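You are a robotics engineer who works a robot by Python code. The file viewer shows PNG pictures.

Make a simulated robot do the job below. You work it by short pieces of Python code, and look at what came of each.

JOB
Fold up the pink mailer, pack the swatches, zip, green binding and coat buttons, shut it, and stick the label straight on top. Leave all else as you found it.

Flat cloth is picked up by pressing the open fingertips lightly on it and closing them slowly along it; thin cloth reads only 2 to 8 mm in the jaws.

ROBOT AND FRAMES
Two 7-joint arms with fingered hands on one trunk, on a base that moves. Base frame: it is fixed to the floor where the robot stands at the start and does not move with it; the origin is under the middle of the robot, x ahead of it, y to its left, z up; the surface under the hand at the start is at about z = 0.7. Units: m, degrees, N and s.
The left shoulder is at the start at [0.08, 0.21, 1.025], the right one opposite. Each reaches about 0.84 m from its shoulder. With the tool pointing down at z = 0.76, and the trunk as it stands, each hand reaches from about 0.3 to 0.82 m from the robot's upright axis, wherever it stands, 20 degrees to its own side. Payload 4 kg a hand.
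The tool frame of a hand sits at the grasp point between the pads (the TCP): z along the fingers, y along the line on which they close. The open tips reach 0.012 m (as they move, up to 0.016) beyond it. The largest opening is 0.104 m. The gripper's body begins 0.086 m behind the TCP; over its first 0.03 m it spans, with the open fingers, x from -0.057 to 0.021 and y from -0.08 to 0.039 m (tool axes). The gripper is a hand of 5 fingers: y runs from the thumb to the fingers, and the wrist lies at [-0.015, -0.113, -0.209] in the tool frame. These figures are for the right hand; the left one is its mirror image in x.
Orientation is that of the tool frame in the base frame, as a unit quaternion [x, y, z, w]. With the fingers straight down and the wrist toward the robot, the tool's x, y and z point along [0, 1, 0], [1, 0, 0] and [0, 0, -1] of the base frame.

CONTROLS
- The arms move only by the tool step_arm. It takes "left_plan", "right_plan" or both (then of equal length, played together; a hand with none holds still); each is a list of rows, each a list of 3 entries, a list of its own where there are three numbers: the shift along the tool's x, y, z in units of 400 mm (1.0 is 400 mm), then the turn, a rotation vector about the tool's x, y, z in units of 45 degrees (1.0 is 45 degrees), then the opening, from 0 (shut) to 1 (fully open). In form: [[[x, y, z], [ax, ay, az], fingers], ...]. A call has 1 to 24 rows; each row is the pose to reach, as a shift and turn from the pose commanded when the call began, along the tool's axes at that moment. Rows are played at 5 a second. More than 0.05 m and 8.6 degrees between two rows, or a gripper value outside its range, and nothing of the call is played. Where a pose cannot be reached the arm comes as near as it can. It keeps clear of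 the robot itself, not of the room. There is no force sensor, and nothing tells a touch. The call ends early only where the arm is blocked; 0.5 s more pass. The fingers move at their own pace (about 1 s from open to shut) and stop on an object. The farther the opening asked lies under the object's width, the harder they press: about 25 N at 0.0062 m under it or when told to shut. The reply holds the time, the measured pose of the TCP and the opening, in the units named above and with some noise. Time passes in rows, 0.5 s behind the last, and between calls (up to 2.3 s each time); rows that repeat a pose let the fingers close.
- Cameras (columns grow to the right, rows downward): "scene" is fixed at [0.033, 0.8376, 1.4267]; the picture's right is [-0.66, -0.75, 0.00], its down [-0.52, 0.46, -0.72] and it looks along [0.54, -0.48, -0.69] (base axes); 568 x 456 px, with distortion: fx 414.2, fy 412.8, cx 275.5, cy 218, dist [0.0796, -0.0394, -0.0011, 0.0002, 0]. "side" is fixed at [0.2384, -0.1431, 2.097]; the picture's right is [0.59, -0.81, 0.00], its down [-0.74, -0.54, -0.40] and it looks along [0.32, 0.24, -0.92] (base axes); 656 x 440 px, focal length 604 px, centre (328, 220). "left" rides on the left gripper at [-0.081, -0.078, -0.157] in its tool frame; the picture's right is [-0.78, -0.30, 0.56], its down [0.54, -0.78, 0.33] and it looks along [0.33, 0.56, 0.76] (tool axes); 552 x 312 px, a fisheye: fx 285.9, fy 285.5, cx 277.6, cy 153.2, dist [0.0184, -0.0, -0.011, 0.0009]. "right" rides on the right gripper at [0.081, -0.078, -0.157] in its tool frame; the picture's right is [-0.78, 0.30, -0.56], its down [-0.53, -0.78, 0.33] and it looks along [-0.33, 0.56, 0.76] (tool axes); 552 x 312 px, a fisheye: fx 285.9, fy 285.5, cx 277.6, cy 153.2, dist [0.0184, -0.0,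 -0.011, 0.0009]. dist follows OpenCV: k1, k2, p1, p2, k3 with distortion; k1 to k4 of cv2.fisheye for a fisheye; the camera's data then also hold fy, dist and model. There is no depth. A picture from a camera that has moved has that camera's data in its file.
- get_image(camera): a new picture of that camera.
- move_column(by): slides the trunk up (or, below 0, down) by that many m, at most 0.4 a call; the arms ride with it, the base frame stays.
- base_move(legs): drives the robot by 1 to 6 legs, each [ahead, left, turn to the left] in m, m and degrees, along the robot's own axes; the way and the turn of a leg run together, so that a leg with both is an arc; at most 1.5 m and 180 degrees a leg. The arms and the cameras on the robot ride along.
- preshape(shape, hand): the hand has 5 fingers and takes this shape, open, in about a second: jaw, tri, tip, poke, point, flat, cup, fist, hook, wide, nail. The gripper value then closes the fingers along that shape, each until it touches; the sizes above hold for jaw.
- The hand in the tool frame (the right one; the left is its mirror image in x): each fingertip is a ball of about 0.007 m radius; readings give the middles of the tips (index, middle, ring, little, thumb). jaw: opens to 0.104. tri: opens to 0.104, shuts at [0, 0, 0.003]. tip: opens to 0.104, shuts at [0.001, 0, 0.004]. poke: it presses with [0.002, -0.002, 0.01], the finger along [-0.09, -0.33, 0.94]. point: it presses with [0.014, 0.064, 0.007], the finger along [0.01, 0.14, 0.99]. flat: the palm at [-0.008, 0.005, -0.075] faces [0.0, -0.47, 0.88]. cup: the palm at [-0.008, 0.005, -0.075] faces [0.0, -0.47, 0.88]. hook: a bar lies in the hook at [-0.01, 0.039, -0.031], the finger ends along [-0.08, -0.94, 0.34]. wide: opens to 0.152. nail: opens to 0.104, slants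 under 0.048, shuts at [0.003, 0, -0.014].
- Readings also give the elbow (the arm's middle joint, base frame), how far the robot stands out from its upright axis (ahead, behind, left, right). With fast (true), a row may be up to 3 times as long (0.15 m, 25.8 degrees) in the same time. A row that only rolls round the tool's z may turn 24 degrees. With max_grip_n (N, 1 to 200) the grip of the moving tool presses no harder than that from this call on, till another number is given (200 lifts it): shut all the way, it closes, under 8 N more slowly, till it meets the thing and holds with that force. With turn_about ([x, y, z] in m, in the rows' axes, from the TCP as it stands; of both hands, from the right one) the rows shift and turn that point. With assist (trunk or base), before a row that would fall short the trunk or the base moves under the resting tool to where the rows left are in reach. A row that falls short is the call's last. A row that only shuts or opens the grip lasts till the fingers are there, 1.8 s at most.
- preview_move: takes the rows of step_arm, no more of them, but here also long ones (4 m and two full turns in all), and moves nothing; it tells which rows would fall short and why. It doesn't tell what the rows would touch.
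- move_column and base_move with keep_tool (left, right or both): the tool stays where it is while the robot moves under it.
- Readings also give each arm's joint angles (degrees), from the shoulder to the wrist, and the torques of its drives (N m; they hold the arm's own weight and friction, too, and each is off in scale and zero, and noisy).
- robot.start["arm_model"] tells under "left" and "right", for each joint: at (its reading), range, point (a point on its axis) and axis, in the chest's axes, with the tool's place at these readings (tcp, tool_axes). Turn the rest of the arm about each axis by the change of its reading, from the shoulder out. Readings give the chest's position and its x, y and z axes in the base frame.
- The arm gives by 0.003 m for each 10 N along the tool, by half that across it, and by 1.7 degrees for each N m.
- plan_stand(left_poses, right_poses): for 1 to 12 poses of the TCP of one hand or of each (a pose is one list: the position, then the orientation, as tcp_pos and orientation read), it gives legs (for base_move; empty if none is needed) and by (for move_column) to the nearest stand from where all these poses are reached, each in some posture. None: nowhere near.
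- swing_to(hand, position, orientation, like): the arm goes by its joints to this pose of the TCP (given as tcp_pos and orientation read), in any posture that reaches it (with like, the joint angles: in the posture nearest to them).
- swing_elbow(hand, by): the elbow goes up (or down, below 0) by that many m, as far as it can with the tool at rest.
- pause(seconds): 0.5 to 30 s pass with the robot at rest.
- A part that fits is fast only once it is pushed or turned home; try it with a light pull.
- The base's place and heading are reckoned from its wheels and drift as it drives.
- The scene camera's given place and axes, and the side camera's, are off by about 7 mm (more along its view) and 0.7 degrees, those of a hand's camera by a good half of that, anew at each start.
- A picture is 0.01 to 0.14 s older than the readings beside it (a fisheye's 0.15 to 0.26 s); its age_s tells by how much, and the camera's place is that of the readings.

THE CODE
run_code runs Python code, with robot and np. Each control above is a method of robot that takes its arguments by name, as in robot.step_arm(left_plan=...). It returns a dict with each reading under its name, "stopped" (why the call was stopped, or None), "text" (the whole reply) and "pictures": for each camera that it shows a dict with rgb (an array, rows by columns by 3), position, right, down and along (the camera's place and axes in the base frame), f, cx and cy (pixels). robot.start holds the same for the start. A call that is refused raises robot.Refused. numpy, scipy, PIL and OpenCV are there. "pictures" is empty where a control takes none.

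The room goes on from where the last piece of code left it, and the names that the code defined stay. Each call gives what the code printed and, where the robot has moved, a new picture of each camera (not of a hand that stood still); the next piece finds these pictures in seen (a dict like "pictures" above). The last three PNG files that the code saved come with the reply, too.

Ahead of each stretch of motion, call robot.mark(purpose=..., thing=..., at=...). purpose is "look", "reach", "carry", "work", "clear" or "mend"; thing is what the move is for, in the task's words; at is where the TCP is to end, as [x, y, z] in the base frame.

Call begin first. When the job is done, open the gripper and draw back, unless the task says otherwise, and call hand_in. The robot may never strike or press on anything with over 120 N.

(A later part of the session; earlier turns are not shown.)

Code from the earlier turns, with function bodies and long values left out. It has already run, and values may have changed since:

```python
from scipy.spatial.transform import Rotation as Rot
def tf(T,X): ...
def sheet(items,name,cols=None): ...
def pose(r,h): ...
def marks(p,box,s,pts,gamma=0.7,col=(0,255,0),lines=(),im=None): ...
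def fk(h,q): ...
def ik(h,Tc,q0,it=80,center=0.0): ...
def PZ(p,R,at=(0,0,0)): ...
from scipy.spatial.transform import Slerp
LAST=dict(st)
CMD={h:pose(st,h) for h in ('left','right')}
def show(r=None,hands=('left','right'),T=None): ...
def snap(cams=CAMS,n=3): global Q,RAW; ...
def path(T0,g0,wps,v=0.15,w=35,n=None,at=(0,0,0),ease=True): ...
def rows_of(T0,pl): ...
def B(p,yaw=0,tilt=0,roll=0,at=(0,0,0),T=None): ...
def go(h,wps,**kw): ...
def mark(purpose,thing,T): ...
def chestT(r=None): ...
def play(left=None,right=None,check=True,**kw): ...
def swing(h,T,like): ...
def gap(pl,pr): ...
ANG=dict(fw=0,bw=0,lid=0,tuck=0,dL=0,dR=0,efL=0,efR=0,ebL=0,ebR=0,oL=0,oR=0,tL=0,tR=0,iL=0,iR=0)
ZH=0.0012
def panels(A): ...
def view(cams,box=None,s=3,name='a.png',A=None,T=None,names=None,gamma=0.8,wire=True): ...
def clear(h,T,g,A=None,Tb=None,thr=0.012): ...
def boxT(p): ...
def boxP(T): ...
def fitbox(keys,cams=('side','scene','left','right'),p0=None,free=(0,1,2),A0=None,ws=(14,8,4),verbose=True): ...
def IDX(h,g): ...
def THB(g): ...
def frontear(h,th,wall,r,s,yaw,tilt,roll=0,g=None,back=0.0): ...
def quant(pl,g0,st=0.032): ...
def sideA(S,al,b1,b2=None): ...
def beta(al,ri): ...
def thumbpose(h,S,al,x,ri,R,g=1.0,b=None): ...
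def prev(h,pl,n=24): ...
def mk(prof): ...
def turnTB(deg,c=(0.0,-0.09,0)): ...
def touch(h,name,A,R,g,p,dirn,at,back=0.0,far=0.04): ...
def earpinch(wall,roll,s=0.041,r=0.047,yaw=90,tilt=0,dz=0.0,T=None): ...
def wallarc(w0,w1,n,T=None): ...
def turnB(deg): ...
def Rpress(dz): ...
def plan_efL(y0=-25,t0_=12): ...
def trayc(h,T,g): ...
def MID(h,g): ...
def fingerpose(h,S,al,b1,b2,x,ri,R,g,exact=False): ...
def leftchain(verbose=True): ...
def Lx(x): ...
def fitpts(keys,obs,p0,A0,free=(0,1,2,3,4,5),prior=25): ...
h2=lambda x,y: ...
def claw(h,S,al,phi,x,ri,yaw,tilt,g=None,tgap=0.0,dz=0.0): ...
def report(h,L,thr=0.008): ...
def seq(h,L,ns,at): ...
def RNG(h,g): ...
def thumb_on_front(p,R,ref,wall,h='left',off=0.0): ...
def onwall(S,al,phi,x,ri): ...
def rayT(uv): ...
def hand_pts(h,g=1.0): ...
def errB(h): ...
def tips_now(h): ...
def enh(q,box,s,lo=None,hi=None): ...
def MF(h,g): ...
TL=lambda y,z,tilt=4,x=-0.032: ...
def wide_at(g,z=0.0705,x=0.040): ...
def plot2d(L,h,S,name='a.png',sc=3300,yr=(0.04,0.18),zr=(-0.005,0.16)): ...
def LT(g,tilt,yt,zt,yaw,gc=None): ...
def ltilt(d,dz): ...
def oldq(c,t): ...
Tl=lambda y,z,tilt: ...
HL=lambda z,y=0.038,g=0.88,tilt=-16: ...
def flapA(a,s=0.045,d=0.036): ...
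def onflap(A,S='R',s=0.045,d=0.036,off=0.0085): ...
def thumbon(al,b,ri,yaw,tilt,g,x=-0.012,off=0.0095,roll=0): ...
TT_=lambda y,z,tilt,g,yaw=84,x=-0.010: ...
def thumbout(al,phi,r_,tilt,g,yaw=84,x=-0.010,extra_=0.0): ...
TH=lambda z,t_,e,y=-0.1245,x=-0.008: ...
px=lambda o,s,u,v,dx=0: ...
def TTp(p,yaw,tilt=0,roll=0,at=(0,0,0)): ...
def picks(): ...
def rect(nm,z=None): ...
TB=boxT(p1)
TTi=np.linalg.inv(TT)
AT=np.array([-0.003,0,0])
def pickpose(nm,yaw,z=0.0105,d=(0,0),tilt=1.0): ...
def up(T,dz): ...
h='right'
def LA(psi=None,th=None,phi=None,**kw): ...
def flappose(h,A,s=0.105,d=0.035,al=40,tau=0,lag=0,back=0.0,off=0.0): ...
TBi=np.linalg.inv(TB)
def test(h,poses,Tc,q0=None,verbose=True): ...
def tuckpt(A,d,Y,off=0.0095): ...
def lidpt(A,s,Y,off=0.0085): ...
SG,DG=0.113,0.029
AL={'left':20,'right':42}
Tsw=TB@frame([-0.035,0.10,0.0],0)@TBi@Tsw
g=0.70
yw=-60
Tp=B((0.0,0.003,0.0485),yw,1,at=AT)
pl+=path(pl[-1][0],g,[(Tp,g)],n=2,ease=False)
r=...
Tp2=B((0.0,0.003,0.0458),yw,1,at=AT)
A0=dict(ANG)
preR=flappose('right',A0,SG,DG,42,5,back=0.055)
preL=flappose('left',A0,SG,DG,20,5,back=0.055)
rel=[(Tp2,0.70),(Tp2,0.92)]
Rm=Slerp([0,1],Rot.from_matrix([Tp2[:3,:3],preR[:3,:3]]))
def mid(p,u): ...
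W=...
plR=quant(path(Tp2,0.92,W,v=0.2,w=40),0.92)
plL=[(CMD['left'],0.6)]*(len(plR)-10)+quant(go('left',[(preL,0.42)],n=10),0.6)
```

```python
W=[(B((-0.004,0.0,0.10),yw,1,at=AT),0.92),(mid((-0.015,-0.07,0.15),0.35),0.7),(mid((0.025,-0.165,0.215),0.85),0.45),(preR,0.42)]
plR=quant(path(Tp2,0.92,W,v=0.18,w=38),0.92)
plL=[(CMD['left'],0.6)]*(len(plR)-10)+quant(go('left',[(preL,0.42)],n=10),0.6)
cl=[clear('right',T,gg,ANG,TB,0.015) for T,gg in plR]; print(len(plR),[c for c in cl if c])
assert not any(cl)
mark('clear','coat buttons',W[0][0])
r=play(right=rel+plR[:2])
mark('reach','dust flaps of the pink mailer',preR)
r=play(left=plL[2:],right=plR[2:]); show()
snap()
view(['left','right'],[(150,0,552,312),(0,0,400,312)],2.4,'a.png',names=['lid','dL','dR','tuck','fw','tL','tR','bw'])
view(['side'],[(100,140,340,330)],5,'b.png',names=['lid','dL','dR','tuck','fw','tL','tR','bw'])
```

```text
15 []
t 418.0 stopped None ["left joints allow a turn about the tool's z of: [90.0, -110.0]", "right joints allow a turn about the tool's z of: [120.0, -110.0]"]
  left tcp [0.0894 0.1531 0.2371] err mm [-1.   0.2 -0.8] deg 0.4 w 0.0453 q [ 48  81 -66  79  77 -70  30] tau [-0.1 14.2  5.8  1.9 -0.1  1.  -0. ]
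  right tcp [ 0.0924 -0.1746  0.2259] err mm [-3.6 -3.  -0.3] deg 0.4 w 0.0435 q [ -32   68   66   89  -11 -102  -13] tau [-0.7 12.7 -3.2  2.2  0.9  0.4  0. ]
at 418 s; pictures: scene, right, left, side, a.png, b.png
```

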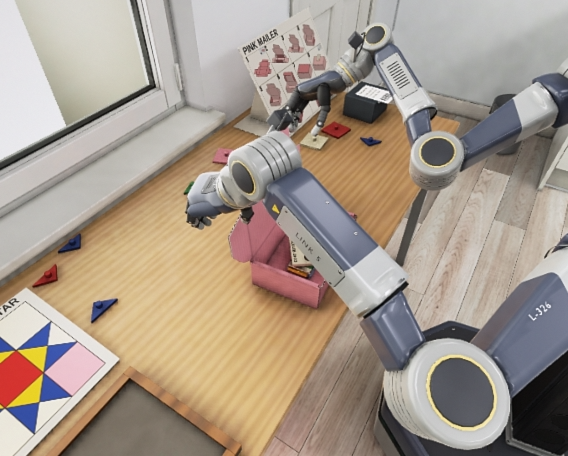

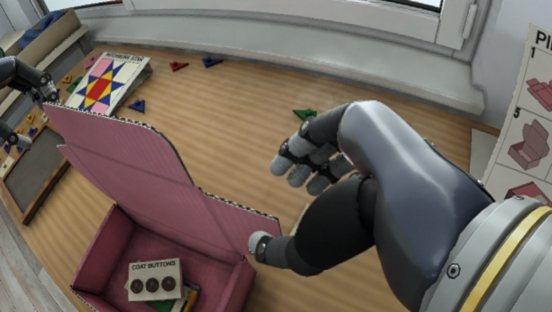

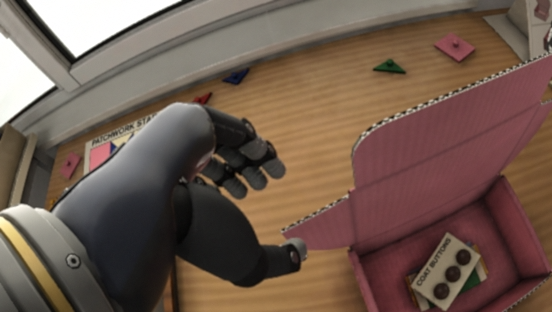

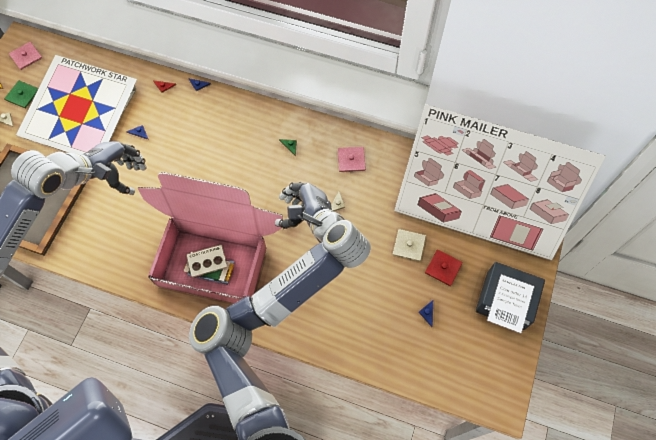

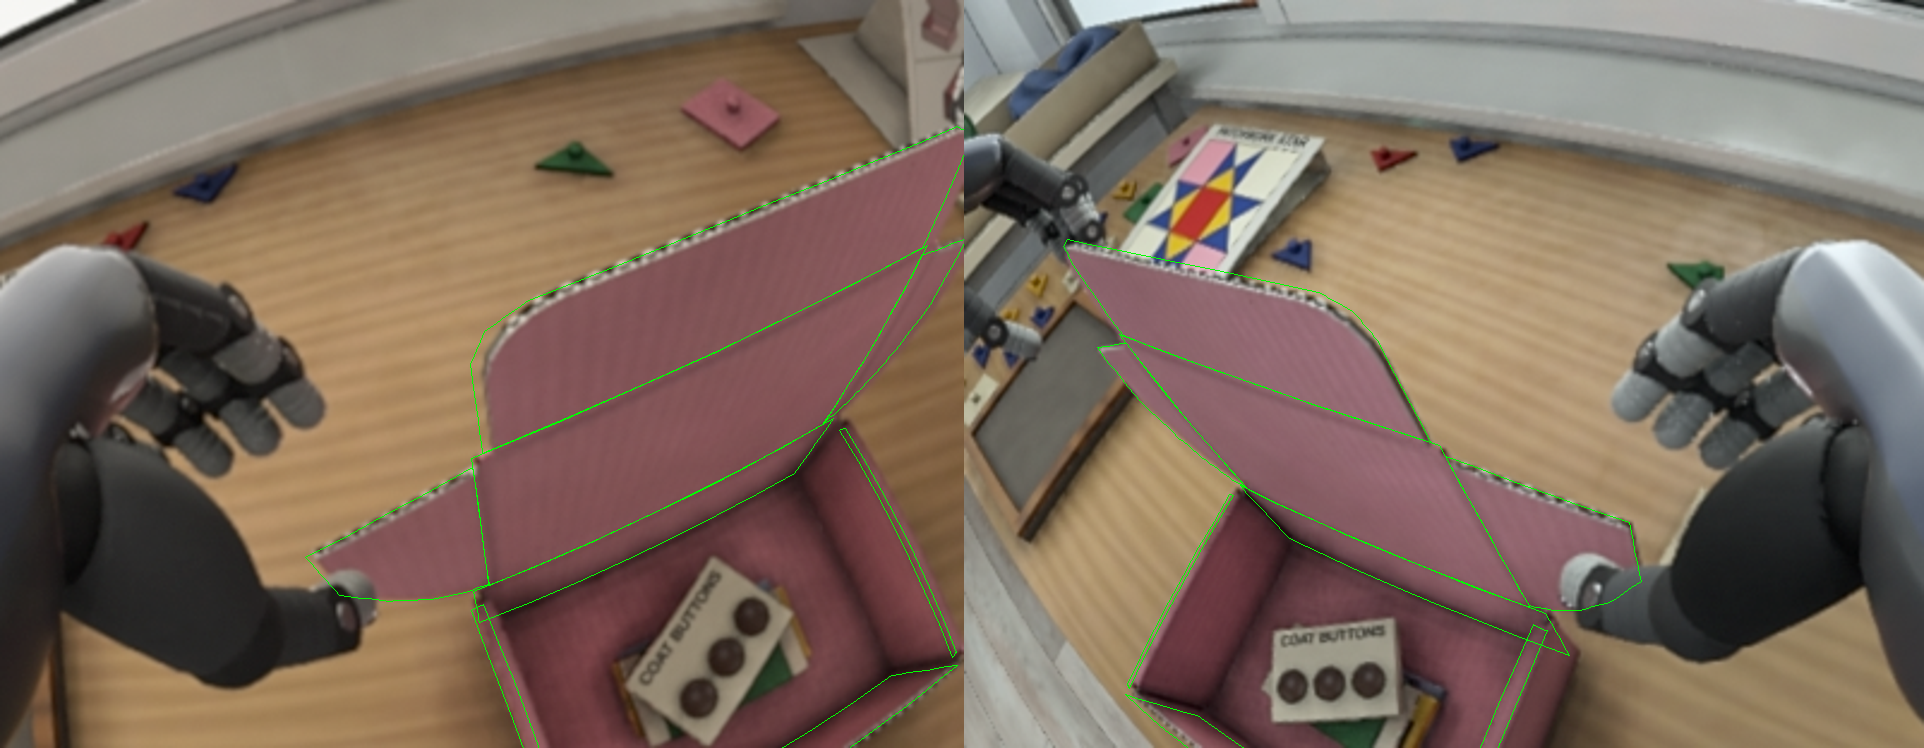

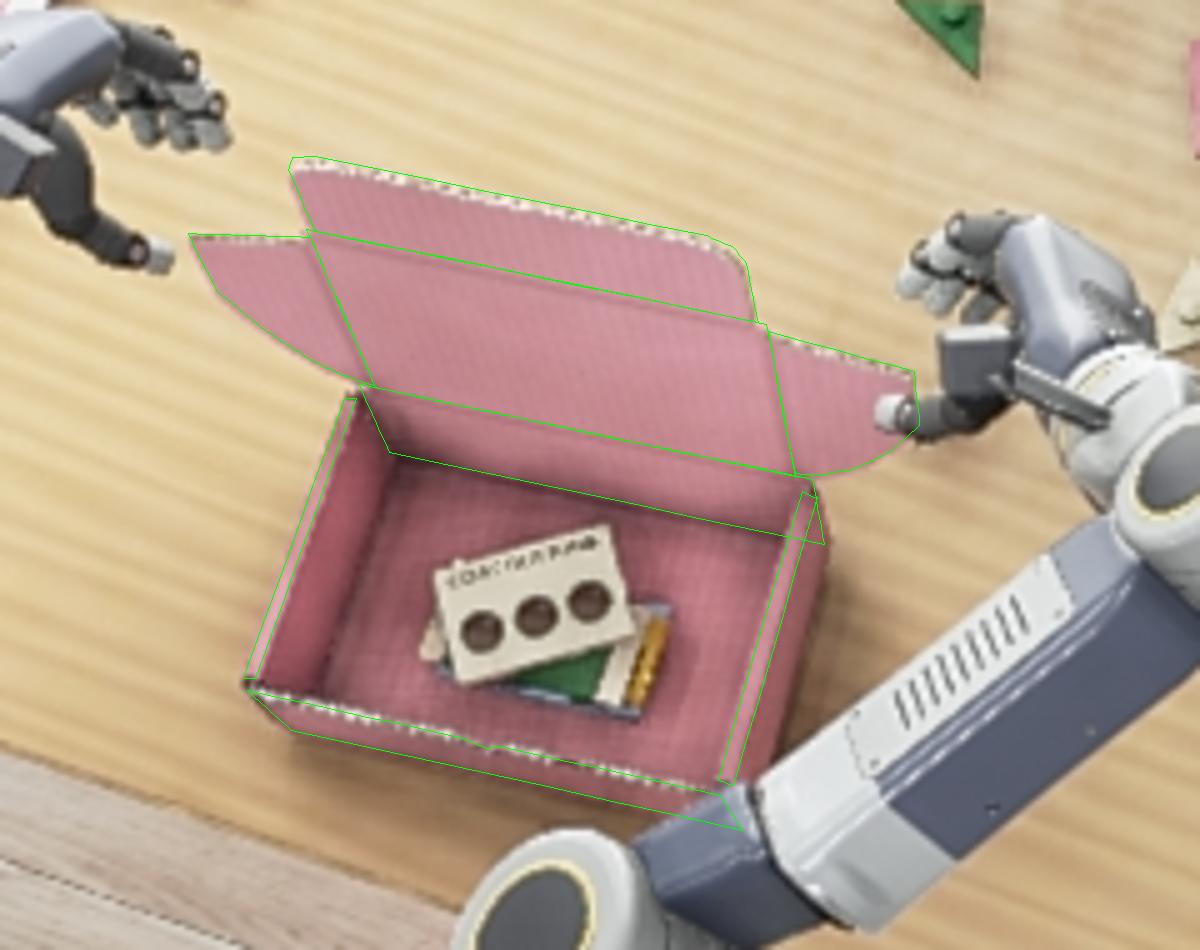

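```python
print(tf(TBi,np.array(LAST['right_elbow'])).round(3) if 'right_elbow' in LAST else [k for k in LAST if 'elbow' in k])
def fold_path(L,ns,AL=AL,s=None,d=None,g=0.0,off={'left':0,'right':0}):
    # L: (psi, thetaL, thetaR, tau, lag)
    out={'left':[],'right':[]}; L=np.array(L,float); S=[]
    for a,b,n in zip(L[:-1],L[1:],ns): S+=[a+(b-a)*k/n for k in range(1,n+1)]
    for ps,tl,tr,ta,lg in S:
        for hh in out: out[hh].append((flappose(hh,LA(ps,None,dL=tl,dR=tr),s or SG,d or DG,AL[hh],ta,lg,off=off[hh]),g))
    return out,S
L1=[(95,-0.5,-6,5,0),(98,25,24,0,0),(99,50,50,-6,0),(99,75,75,-12,0),(96,94,94,-16,0)]
L2=[(96,94,94,-16,0),(47,94,94,-16,0)]
F1,S1=fold_path(L1,[4,4,4,3]); F2,S2=fold_path(L2,[8])
gr={hh:flappose(hh,A0,SG,DG,AL[hh],5) for hh in AL}
plans={hh+'_plan':rows_of(CMD[hh],[(gr[hh],0.42)]+F1[hh]+F2[hh]) for hh in AL}
t=robot.preview_move(**plans)['text']; print(t[:900])
for hh in AL: print(hh,prev(hh,[(gr[hh],0.42)]+F1[hh]+F2[hh]))
```

```text
[-0.2   -0.133  0.253]
every row is in reach
left fingertips at the last pose, as now bent (base frame): [[0.399, 0.488, 0.835], [0.393, 0.484, 0.82], [0.383, 0.48, 0.806], [0.366, 0.476, 0.798], [0.408, 0.429, 0.84]]
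right fingertips at the last pose, as now bent (base frame): [[0.5, 0.246, 0.84], [0.498, 0.246, 0.823], [0.494, 0.245, 0.807], [0.484, 0.235, 0.793], [0.464, 0.293, 0.838]]
left every row is in reach
right every row is in reach
at 418 s; pictures: scene, side
```

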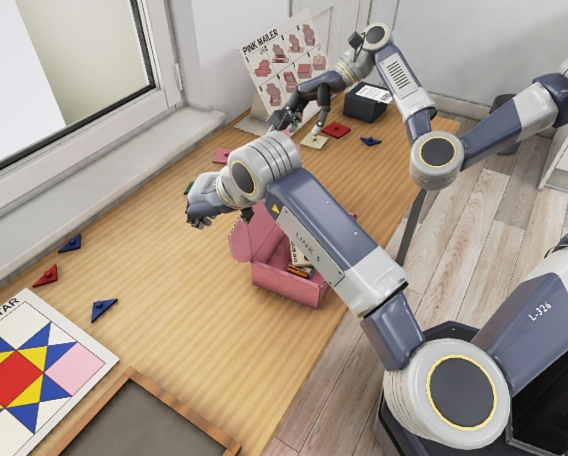

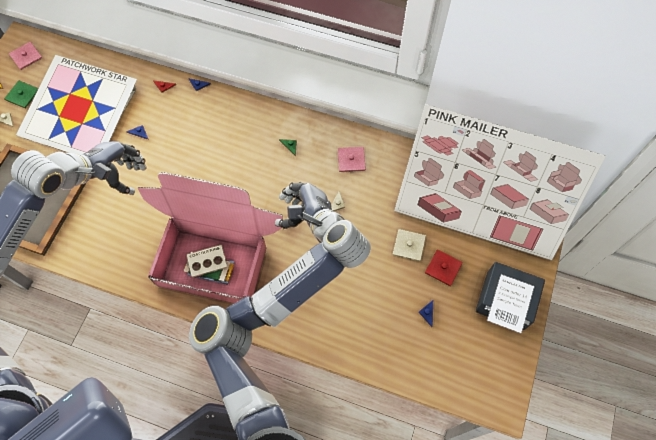

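```python
def simarm(h,poses,q0=None,center=0.0,step=3):
    q=np.array(LAST[h+'_joint angles'] if q0 is None else q0,float); Tc=chestT(); out=[]
    for i,T in enumerate(poses):
        q,e=ik(h,np.linalg.inv(Tc)@T,q,center=center); P_=tf(TBi@Tc,fk(h,q)[1]); out.append((P_[3],tf(TBi@T,hand_pts(h,0)[14,:3]),P_[1]))
        if step and (i%step==0 or i==len(poses)-1): print(h,i,q.round(0),'%.4f'%e,'elbow',P_[3].round(2),'wrist',out[-1][1].round(2))
    return out
PS={hh:[gr[hh]]+[p[0] for p in F1[hh]+F2[hh]] for hh in AL}
for c in (0,0.02):
    a=simarm('left',PS['left'],center=c); b=simarm('right',PS['right'],center=c)
```

```text
left 0 [ 48.  75. -71.  80.  72. -65.  31.] 0.0001 elbow [-0.28  0.35  0.29] wrist [-0.02  0.22  0.38]
left 3 [ 45.  79. -74.  84.  62. -73.  58.] 0.0000 elbow [-0.26  0.34  0.31] wrist [-0.03  0.18  0.39]
left 6 [ 40.  82. -75.  84.  57. -84.  79.] 0.0000 elbow [-0.24  0.33  0.33] wrist [-0.02  0.14  0.4 ]
left 9 [ 34.  84. -75.  81.  56. -95.  98.] 0.0000 elbow [-0.22  0.31  0.34] wrist [-0.01  0.1   0.41]
left 12 [  28.   84.  -75.   77.   55. -104.  115.] 0.0000 elbow [-0.2   0.28  0.34] wrist [-0.    0.07  0.41]
left 15 [  25.   83.  -73.   77.   53. -111.  135.] 0.0000 elbow [-0.19  0.27  0.33] wrist [-0.    0.05  0.41]
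left 18 [  36.   76.  -80.  103.   39. -106.  151.] 0.0000 elbow [-0.23  0.31  0.3 ] wrist [-0.11  0.05  0.37]
left 21 [ 45.  68. -97. 119.  14. -99. 168.] 0.0001 elbow [-0.28  0.33  0.26] wrist [-0.19  0.05  0.29]
left 23 [  54.   55. -111.  120.  -14.  -94.  172.] 0.0002 elbow [-0.33  0.33  0.21] wrist [-0.23  0.05  0.23]
right 0 [-39.  63.  68.  88.  -9. -93. -12.] 0.0000 elbow [-0.23 -0.12  0.23] wrist [-0.01 -0.29  0.33]
right 3 [-50.  62.  68.  97. -23. -84.   8.] 0.0000 elbow [-0.28 -0.09  0.23] wrist [-0.05 -0.24  0.35]
right 6 [-59.  63.  67.  99. -41. -77.  30.] 0.0000 elbow [-0.31 -0.07  0.23] wrist [-0.07 -0.19  0.36]
right 9 [-65.  64.  65.  96. -59. -75.  53.] 0.0000 elbow [-0.34 -0.05  0.23] wrist [-0.08 -0.14  0.37]
right 12 [-68.  66.  63.  89. -75. -77.  77.] 0.0000 elbow [-0.35 -0.05  0.24] wrist [-0.08 -0.09  0.37]
right 15 [-70.  66.  60.  82. -86. -81. 102.] 0.0000 elbow [-0.36 -0.05  0.24] wrist [-0.08 -0.04  0.37]
right 18 [-86.  47.  62.  96. -83. -71. 118.] 0.0001 elbow [-0.43 -0.1   0.16] wrist [-0.17 -0.04  0.3 ]
right 21 [-101.   27.   64.   97.  -88.  -68.  148.] 0.0001 elbow [-0.46 -0.19  0.1 ] wrist [-0.23 -0.04  0.21]
right 23 [-107.   15.   63.   91.  -95.  -72.  170.] 0.0002 elbow [-0.45 -0.25  0.08] wrist [-0.25 -0.04  0.14]
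left 0 [ 48.  75. -70.  80.  71. -65.  31.] 0.0000 elbow [-0.28  0.35  0.29] wrist [-0.02  0.22  0.38]
left 3 [ 45.  79. -73.  84.  61. -73.  57.] 0.0000 elbow [-0.26  0.34  0.31] wrist [-0.03  0.18  0.39]
left 6 [ 40.  83. -76.  84.  58. -83.  80.] 0.0000 elbow [-0.24  0.33  0.33] wrist [-0.02  0.14  0.4 ]
left 9 [ 35.  87. -79.  81.  60. -92.  99.] 0.0000 elbow [-0.22  0.31  0.36] wrist [-0.01  0.1   0.41]
left 12 [ 30.  91. -83.  77.  65. -98. 118.] 0.0000 elbow [-0.2   0.29  0.38] wrist [-0.    0.07  0.41]
left 15 [  26.   94.  -87.   77.   69. -101.  140.] 0.0000 elbow [-0.19  0.28  0.39] wrist [-0.    0.05  0.41]
left 18 [ 37.  86. -88. 103.  49. -99. 158.] 0.0000 elbow [-0.23  0.32  0.35] wrist [-0.11  0.05  0.37]
left 21 [  46.   54.  -90.  119.    3. -101.  154.] 0.0000 elbow [-0.3   0.31  0.2 ] wrist [-0.19  0.05  0.29]
left 23 [  67.   27. -105.  120.  -31.  -83.  146.] 0.0000 elbow [-0.42  0.25  0.11] wrist [-0.23  0.05  0.23]
right 0 [-39.  63.  69.  88.  -9. -93. -12.] 0.0000 elbow [-0.23 -0.12  0.23] wrist [-0.01 -0.29  0.33]
right 3 [-51.  63.  70.  97. -25. -83.   6.] 0.0000 elbow [-0.28 -0.08  0.23] wrist [-0.05 -0.24  0.35]
right 6 [-61.  65.  70.  99. -43. -75.  28.] 0.0000 elbow [-0.31 -0.06  0.24] wrist [-0.07 -0.19  0.36]
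right 9 [-67.  67.  68.  96. -62. -72.  52.] 0.0000 elbow [-0.34 -0.05  0.25] wrist [-0.08 -0.14  0.37]
right 12 [-69.  69.  66.  89. -78. -74.  76.] 0.0000 elbow [-0.35 -0.04  0.26] wrist [-0.08 -0.09  0.37]
right 15 [-71.  68.  64.  82. -89. -79. 102.] 0.0000 elbow [-0.36 -0.04  0.25] wrist [-0.08 -0.04  0.37]
right 18 [-86.  48.  62.  96. -83. -71. 118.] 0.0000 elbow [-0.43 -0.1   0.16] wrist [-0.17 -0.04  0.3 ]
right 21 [-90.  20.  48.  97. -82. -76. 148.] 0.0000 elbow [-0.43 -0.22  0.09] wrist [-0.23 -0.04  0.21]
right 23 [-83.   9.  32.  91. -88. -79. 170.] 0.0000 elbow [-0.42 -0.28  0.07] wrist [-0.25 -0.04  0.14]
at 418 s; pictures: none, as the robot has not moved
```

```python
AL={'left':20,'right':40}
PSE=47
F1,S1=fold_path(L1,[4,4,4,3],AL); F2,S2=fold_path([(96,94,94,-16,0),(PSE,94,94,-16,0)],[8],AL)
gr={hh:flappose(hh,A0,SG,DG,AL[hh],5) for hh in AL}
def shiftB(T,d): T=T.copy(); T[:3,3]+=TB[:3,:3]@np.array(d,float); return T
def slerpT(Ta,Tb,u,p): return PZ(tf(TB,p),Slerp([0,1],Rot.from_matrix([Ta[:3,:3],Tb[:3,:3]]))(u).as_matrix(),(0,0,0))
AE=LA(PSE,88,0)
def left_to_tuck(T0,A,YP=0.01):
    Tb1=T0.copy(); Tb1[:3,3]-=T0[:3,2]*0.034
    Tt=B(tuckpt(A,0.048,YP,0.0095+0.018),0,10,at=THB(0.8)); p1=tf(TBi,Tb1[:3,3]); pt=tf(TBi,Tt[:3,3])
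    return [(Tb1,0.25),(slerpT(T0,Tt,0.2,p1+[-0.008,0.06,0.02]),0.3),(slerpT(T0,Tt,0.55,[-0.045,0.175,0.245]),0.5),(slerpT(T0,Tt,0.9,pt+[0,0.075,0.025]),0.75),(Tt,0.8)]
WL=left_to_tuck(F2['left'][-1][0],AE); pL=path(F2['left'][-1][0],0.25,WL,v=0.16,w=38)
print(len(pL),gap(pL,[F2['right'][-1]]))
for T,gg in pL: print(tf(TBi,T[:3,3]).round(3),round(gg,2),clear('left',T,gg,AE,TB,0.015))
rows=[(gr['left'],0.4)]+F1['left'][2::3]+F2['left'][1::2]+pL[1::2]
print(len(rows),prev('left',rows))
def right_to_back(T0):
    Tb1=T0.copy(); Tb1[:3,3]-=T0[:3,2]*0.034; p1=tf(TBi,Tb1[:3,3])
    Tm=B((0.03,-0.23,0.13),0,20); Tk_=B((0.10,-0.02,0.052),90,0,-10)
    return [(Tb1,0.25),(slerpT(T0,Tm,0.25,p1+[0,-0.07,0.008]),0.3),(Tm,0.6),(B((0.13,-0.12,0.10),60,5,-7),0.9),(B((0.125,-0.035,0.065),90,0,-10),0.9),(Tk_,0.9)]
AE2=LA(44,88,55)
WR=right_to_back(F2['right'][-1][0]); pR=path(F2['right'][-1][0],0.25,WR,v=0.18,w=42)
TL2=B(tuckpt(AE2,0.048,0.01),0,2,at=THB(0.7))
print(len(pR),gap([(TL2,0.7)],pR))
for T,gg in pR: print(tf(TBi,T[:3,3]).round(3),round(gg,2),clear('right',T,gg,AE2,TB,0.015))
rows=[(gr['right'],0.4)]+F1['right'][2::3]+F2['right'][1::2]+pR[1:8:2]+pR[8::3]
print(len(rows),prev('right',rows))
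```

```text
19 (np.float64(0.023), 0, 14, 14)
[-0.04   0.108  0.145] 0.25 {'dL': (11, '2')}
[-0.053  0.115  0.152] 0.26 {}
[-0.058  0.132  0.158] 0.27 {}
[-0.059  0.155  0.163] 0.28 {}
[-0.057  0.171  0.169] 0.3 {}
[-0.056  0.173  0.179] 0.33 {}
[-0.054  0.175  0.195] 0.37 {}
[-0.052  0.176  0.214] 0.41 {}
[-0.049  0.176  0.232] 0.45 {}
[-0.045  0.175  0.244] 0.49 {}
[-0.038  0.169  0.251] 0.55 {}
[-0.025  0.154  0.257] 0.6 {}
[-0.009  0.133  0.262] 0.64 {}
[0.005 0.112 0.265] 0.69 {}
[0.015 0.092 0.267] 0.73 {}
[0.02  0.074 0.266] 0.76 {}
[0.021 0.054 0.26 ] 0.77 {}
[0.02  0.032 0.252] 0.79 {}
[0.018 0.01  0.242] 0.8 {}
19 every row is in reach
30 (np.float64(0.045), 11, 15, 15)
[-0.047 -0.107  0.137] 0.25 {'tuck': (2, '5-6'), 'dR': (10, '2')}
[-0.056 -0.12   0.14 ] 0.26 {'tuck': (6, '5')}
[-0.058 -0.138  0.142] 0.27 {}
[-0.059 -0.158  0.144] 0.28 {}
[-0.056 -0.175  0.146] 0.29 {}
[-0.051 -0.182  0.146] 0.31 {}
[-0.044 -0.188  0.146] 0.33 {}
[-0.037 -0.193  0.145] 0.36 {}
[-0.029 -0.198  0.144] 0.39 {}
[-0.02  -0.204  0.143] 0.42 {}
[-0.011 -0.209  0.141] 0.45 {}
[-0.002 -0.214  0.139] 0.48 {}
[ 0.007 -0.219  0.137] 0.51 {}
[ 0.016 -0.224  0.134] 0.54 {}
[ 0.024 -0.228  0.132] 0.58 {}
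[ 0.032 -0.231  0.129] 0.61 {}
[ 0.043 -0.228  0.127] 0.65 {}
[ 0.056 -0.218  0.124] 0.69 {}
[ 0.071 -0.204  0.12 ] 0.73 {}
[ 0.087 -0.187  0.116] 0.77 {}
[ 0.101 -0.168  0.112] 0.8 {}
[ 0.114 -0.149  0.108] 0.84 {}
[ 0.124 -0.132  0.104] 0.87 {}
[ 0.131 -0.116  0.099] 0.9 {}
[ 0.136 -0.098  0.093] 0.9 {}
[ 0.137 -0.078  0.086] 0.9 {}
[ 0.136 -0.058  0.079] 0.9 {}
[ 0.131 -0.043  0.071] 0.9 {}
[ 0.121 -0.032  0.062] 0.9 {}
[ 0.1   -0.02   0.052] 0.9 {'bw': (-1, '0-7'), 'lid': (-1, '0-7'), 'tuck': (4, '15'), 'dR': (7, '15')}
22 every row is in reach
at 418 s; pictures: scene, side
```

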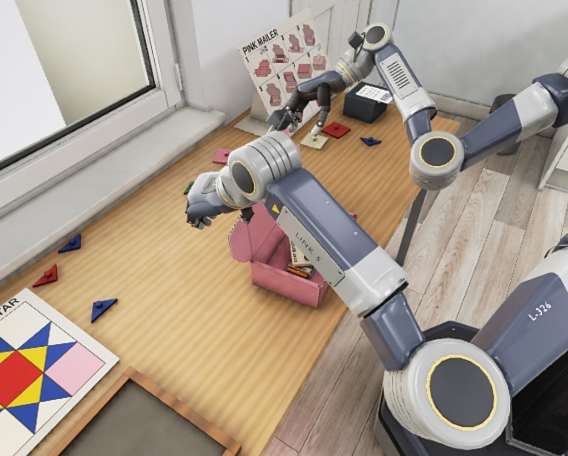

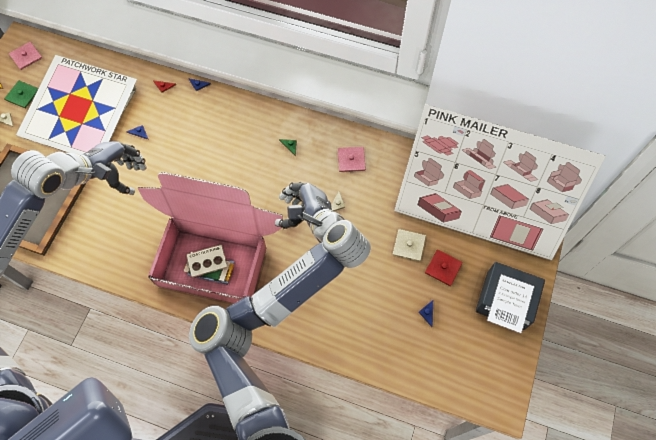

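```python
mark('reach','dust flaps of the pink mailer',gr['right'])
pa={hh:go(hh,[(gr[hh],0.42)],n=5) for hh in AL}
for hh in AL:
    pa[hh][-2]=(pa[hh][-2][0],0.3); pa[hh][-1]=(pa[hh][-1][0],0.2); pa[hh]+=[(gr[hh],0.2),(gr[hh],0.0)]
r0=LAST
r=play(left=pa['left'],right=pa['right'],max_grip_n=14); show()
snap()
view(['left','right'],[(150,0,552,312),(0,0,400,312)],2.4,'a.png',names=['lid','dL','dR','tuck','fw','tL','tR','bw'])
```

```text
t 421.2 stopped None ["left joints allow a turn about the tool's z of: [100.0, -120.0]", "right joints allow a turn about the tool's z of: [130.0, -120.0]"]
  left tcp [0.091  0.1343 0.1851] err mm [ 0.5  0.2 -1.1] deg 0.4 w 0.0002 q [ 48  76 -71  81  71 -65  32] tau [-0.1 13.8  6.   2.6 -0.1  1.   0. ]
  right tcp [ 0.092  -0.1352  0.1863] err mm [-1.3 -0.7  0.7] deg 0.3 w 0.0001 q [-39  63  68  89 -10 -94 -13] tau [-0.1 12.8 -3.4  2.7  0.9  0.4  0. ]
at 421 s; pictures: scene, right, left, side, a.png
```

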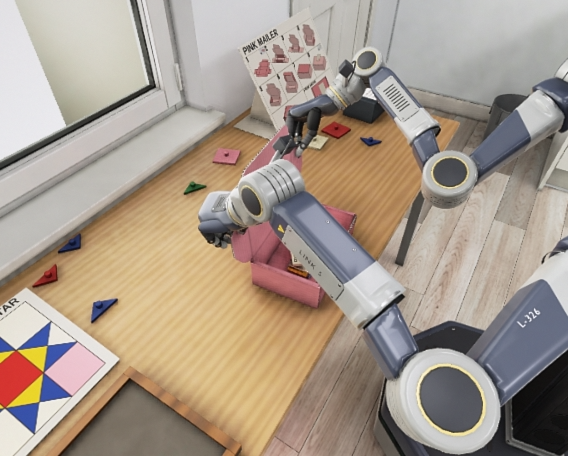

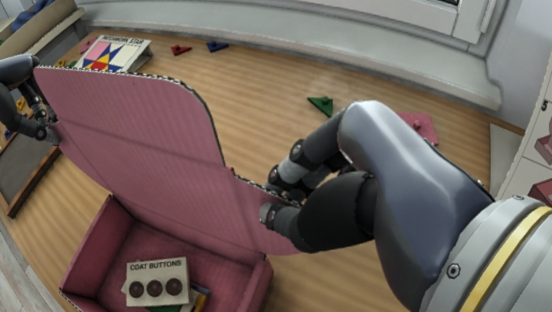

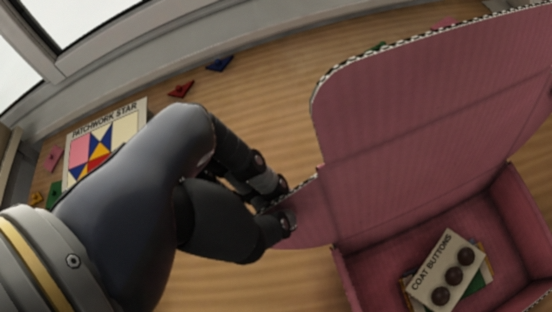

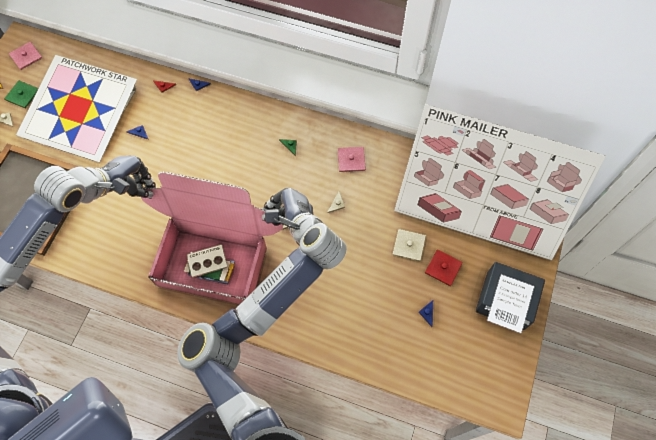

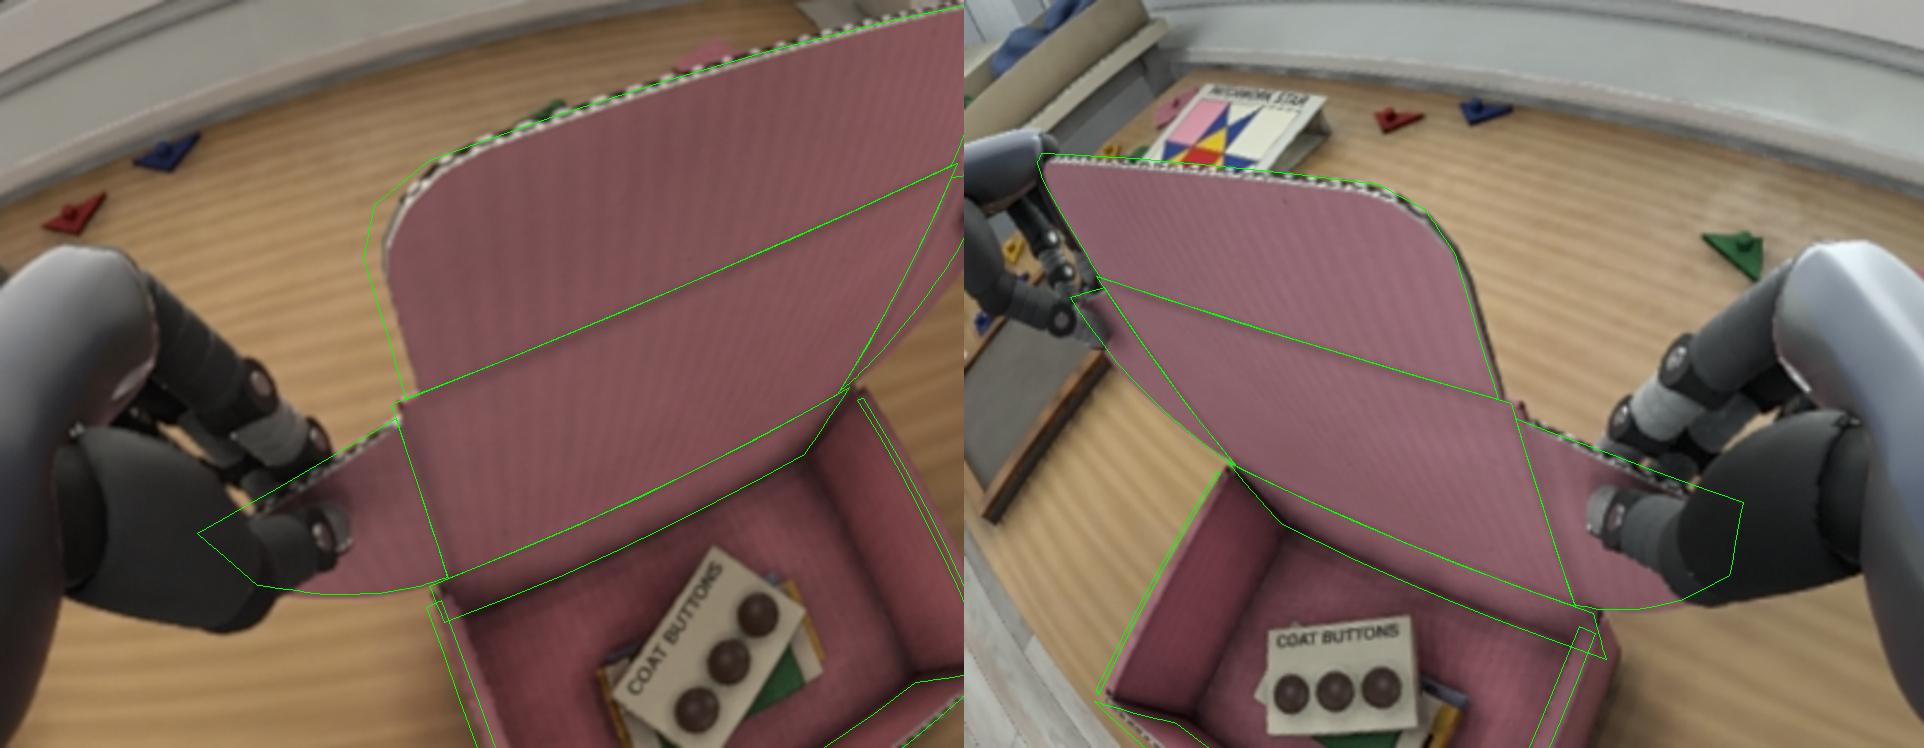

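```python
print(boxP(TB).round(4))
p,A=fitbox(['bw','lid','tuck','dL','dR','fw'],cams=('left','right'),ws=(8,4))
p_,A_=fitbox(['bw','lid','tuck','dL','dR','fw'],cams=('side','scene'),ws=(8,4))
def gripsd(hh,T,A,Tb):
    S='L' if hh=='left' else 'R'; sy=1 if S=='L' else -1; M=panels(A)['d'+S][0]
    x=tf(np.linalg.inv(Tb@M),tf(T,[0,0,0.002])); return np.array([x[0]-0.145,sy*x[1]-0.1044,ZH-x[2]])
for hh in AL: print(hh,gripsd(hh,pose(LAST,hh),A,boxT(p)).round(4),gripsd(hh,CMD[hh],A,boxT(p)).round(4))
view(['left','right'],[(150,0,552,312),(0,0,400,312)],2.4,'a.png',A=A,T=boxT(p),names=['lid','dL','dR','tuck','fw','tL','tR','bw'])
```

```text
[-0.044  -0.1069  6.7452  0.      0.      0.    ]
pose [-0.0403 -0.1097  6.6194  0.      0.      0.    ] {'bw': (86.1, 10), 'lid': (-0.0, 3), 'tuck': (-0.6, 43), 'dL': (2.9, 33), 'dR': (-2.1, 18), 'fw': (86.2, 8)} n {'left': 69, 'right': 128} med 0.48
pose [-0.044  -0.1072  7.0687  0.      0.      0.    ] {'bw': (84.7, 16), 'lid': (0.4, 2), 'tuck': (0.0, 56), 'dL': (3.0, 32), 'dR': (0.8, 20), 'fw': (88.8, 31)} n {'side': 236, 'scene': 171} med 0.53
left [0.1117 0.0327 0.0024] [0.1127 0.0324 0.0017]
right [0.1133 0.0261 0.0011] [0.1127 0.0255 0.0025]
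at 421 s; pictures: a.png
```

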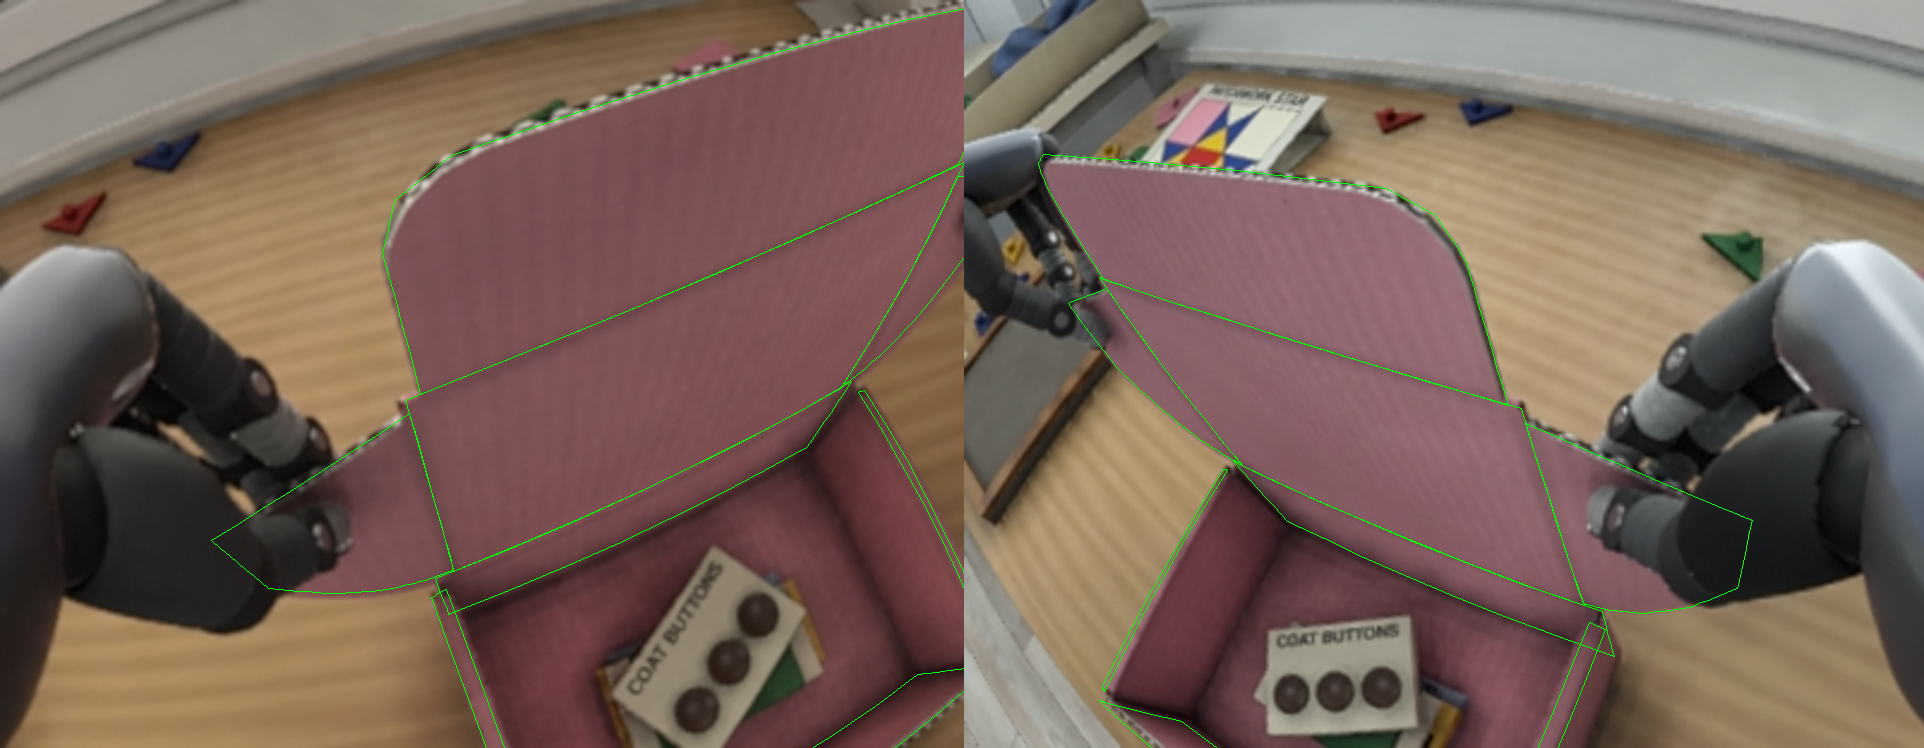

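```python
TBf=TB.copy()
TB=boxT([-0.0418,-0.1095,6.65,0,0,0]); TBi=np.linalg.inv(TB); ANG.update(bw=85.7,lid=0,dL=2,dR=-2,tuck=0,fw=87)
GS={hh:gripsd(hh,CMD[hh],ANG,TB) for hh in AL}; print(GS)
def fold_path(L,ns,g=0.0):
    out={'left':[],'right':[]}; L=np.array(L,float); S=[]
    for a,b,n in zip(L[:-1],L[1:],ns): S+=[a+(b-a)*k/n for k in range(1,n+1)]
    for ps,tl,tr,ta,lg in S:
        for hh in out: out[hh].append((flappose(hh,LA(ps,None,dL=tl,dR=tr),GS[hh][0],GS[hh][1],AL[hh],ta,lg),g))
    return out,S
L1=[(94.3,2,-2,5,0),(95,8,6,4,0),(97.5,29,28,0,0),(98.5,53,53,-6,0),(98.5,76,76,-12,0),(96,94,94,-16,0)]
F1,S1=fold_path(L1,[2,3,4,4,3])
for hh in AL: print(tf(TBi,CMD[hh][:3,3]).round(4),[tf(TBi,T[:3,3]).round(4) for T,_ in F1[hh][:2]],prev(hh,F1[hh]))
mark('work','dust flaps of the pink mailer',F1['right'][-1][0])
r0=LAST
r=play(left=F1['left'],right=F1['right']); show()
snap(); AA=LA(96,94,0)
view(['left','right'],[(150,0,552,312),(0,0,400,312)],2.4,'a.png',A=AA,names=['lid','dL','dR','tuck','fw','tL','tR','bw'])
view(['side','scene'],[(100,140,340,330),(190,110,400,330)],4,'b.png',A=AA,T=TBf,names=['lid','dL','dR','tuck','fw','tL','tR','bw'])
```

```text
{'left': array([0.1128, 0.032 , 0.0015]), 'right': array([0.1128, 0.0259, 0.0027])}
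[0.0884 0.1371 0.1862] [array([0.0858, 0.1369, 0.1864]), array([0.0848, 0.1367, 0.1865])] every row is in reach
[ 0.0917 -0.1315  0.1856] [array([ 0.0877, -0.1316,  0.1859]), array([ 0.0865, -0.1314,  0.186 ])] every row is in reach
t 425.1 stopped None ["left joints allow a turn about the tool's z of: [110.0, -50.0]", "right joints allow a turn about the tool's z of: [100.0, -340.0]"]
  left tcp [0.06   0.1045 0.1893] err mm [0.9 1.8 0.1] deg 0.3 w 0.0002 q [  25   90  -81   78   63 -107  139] tau [-1.4 14.7  5.8  1.4 -0.2  0.4 -0. ]
  right tcp [ 0.0631 -0.105   0.1896] err mm [-1.4 -1.9  1.3] deg 0.4 w 0.0001 q [-68  67  59  82 -86 -83 100] tau [-1.1 13.6 -4.6  1.1 -0.   0.6  0.1]
at 425 s; pictures: scene, right, left, side, a.png, b.png
```

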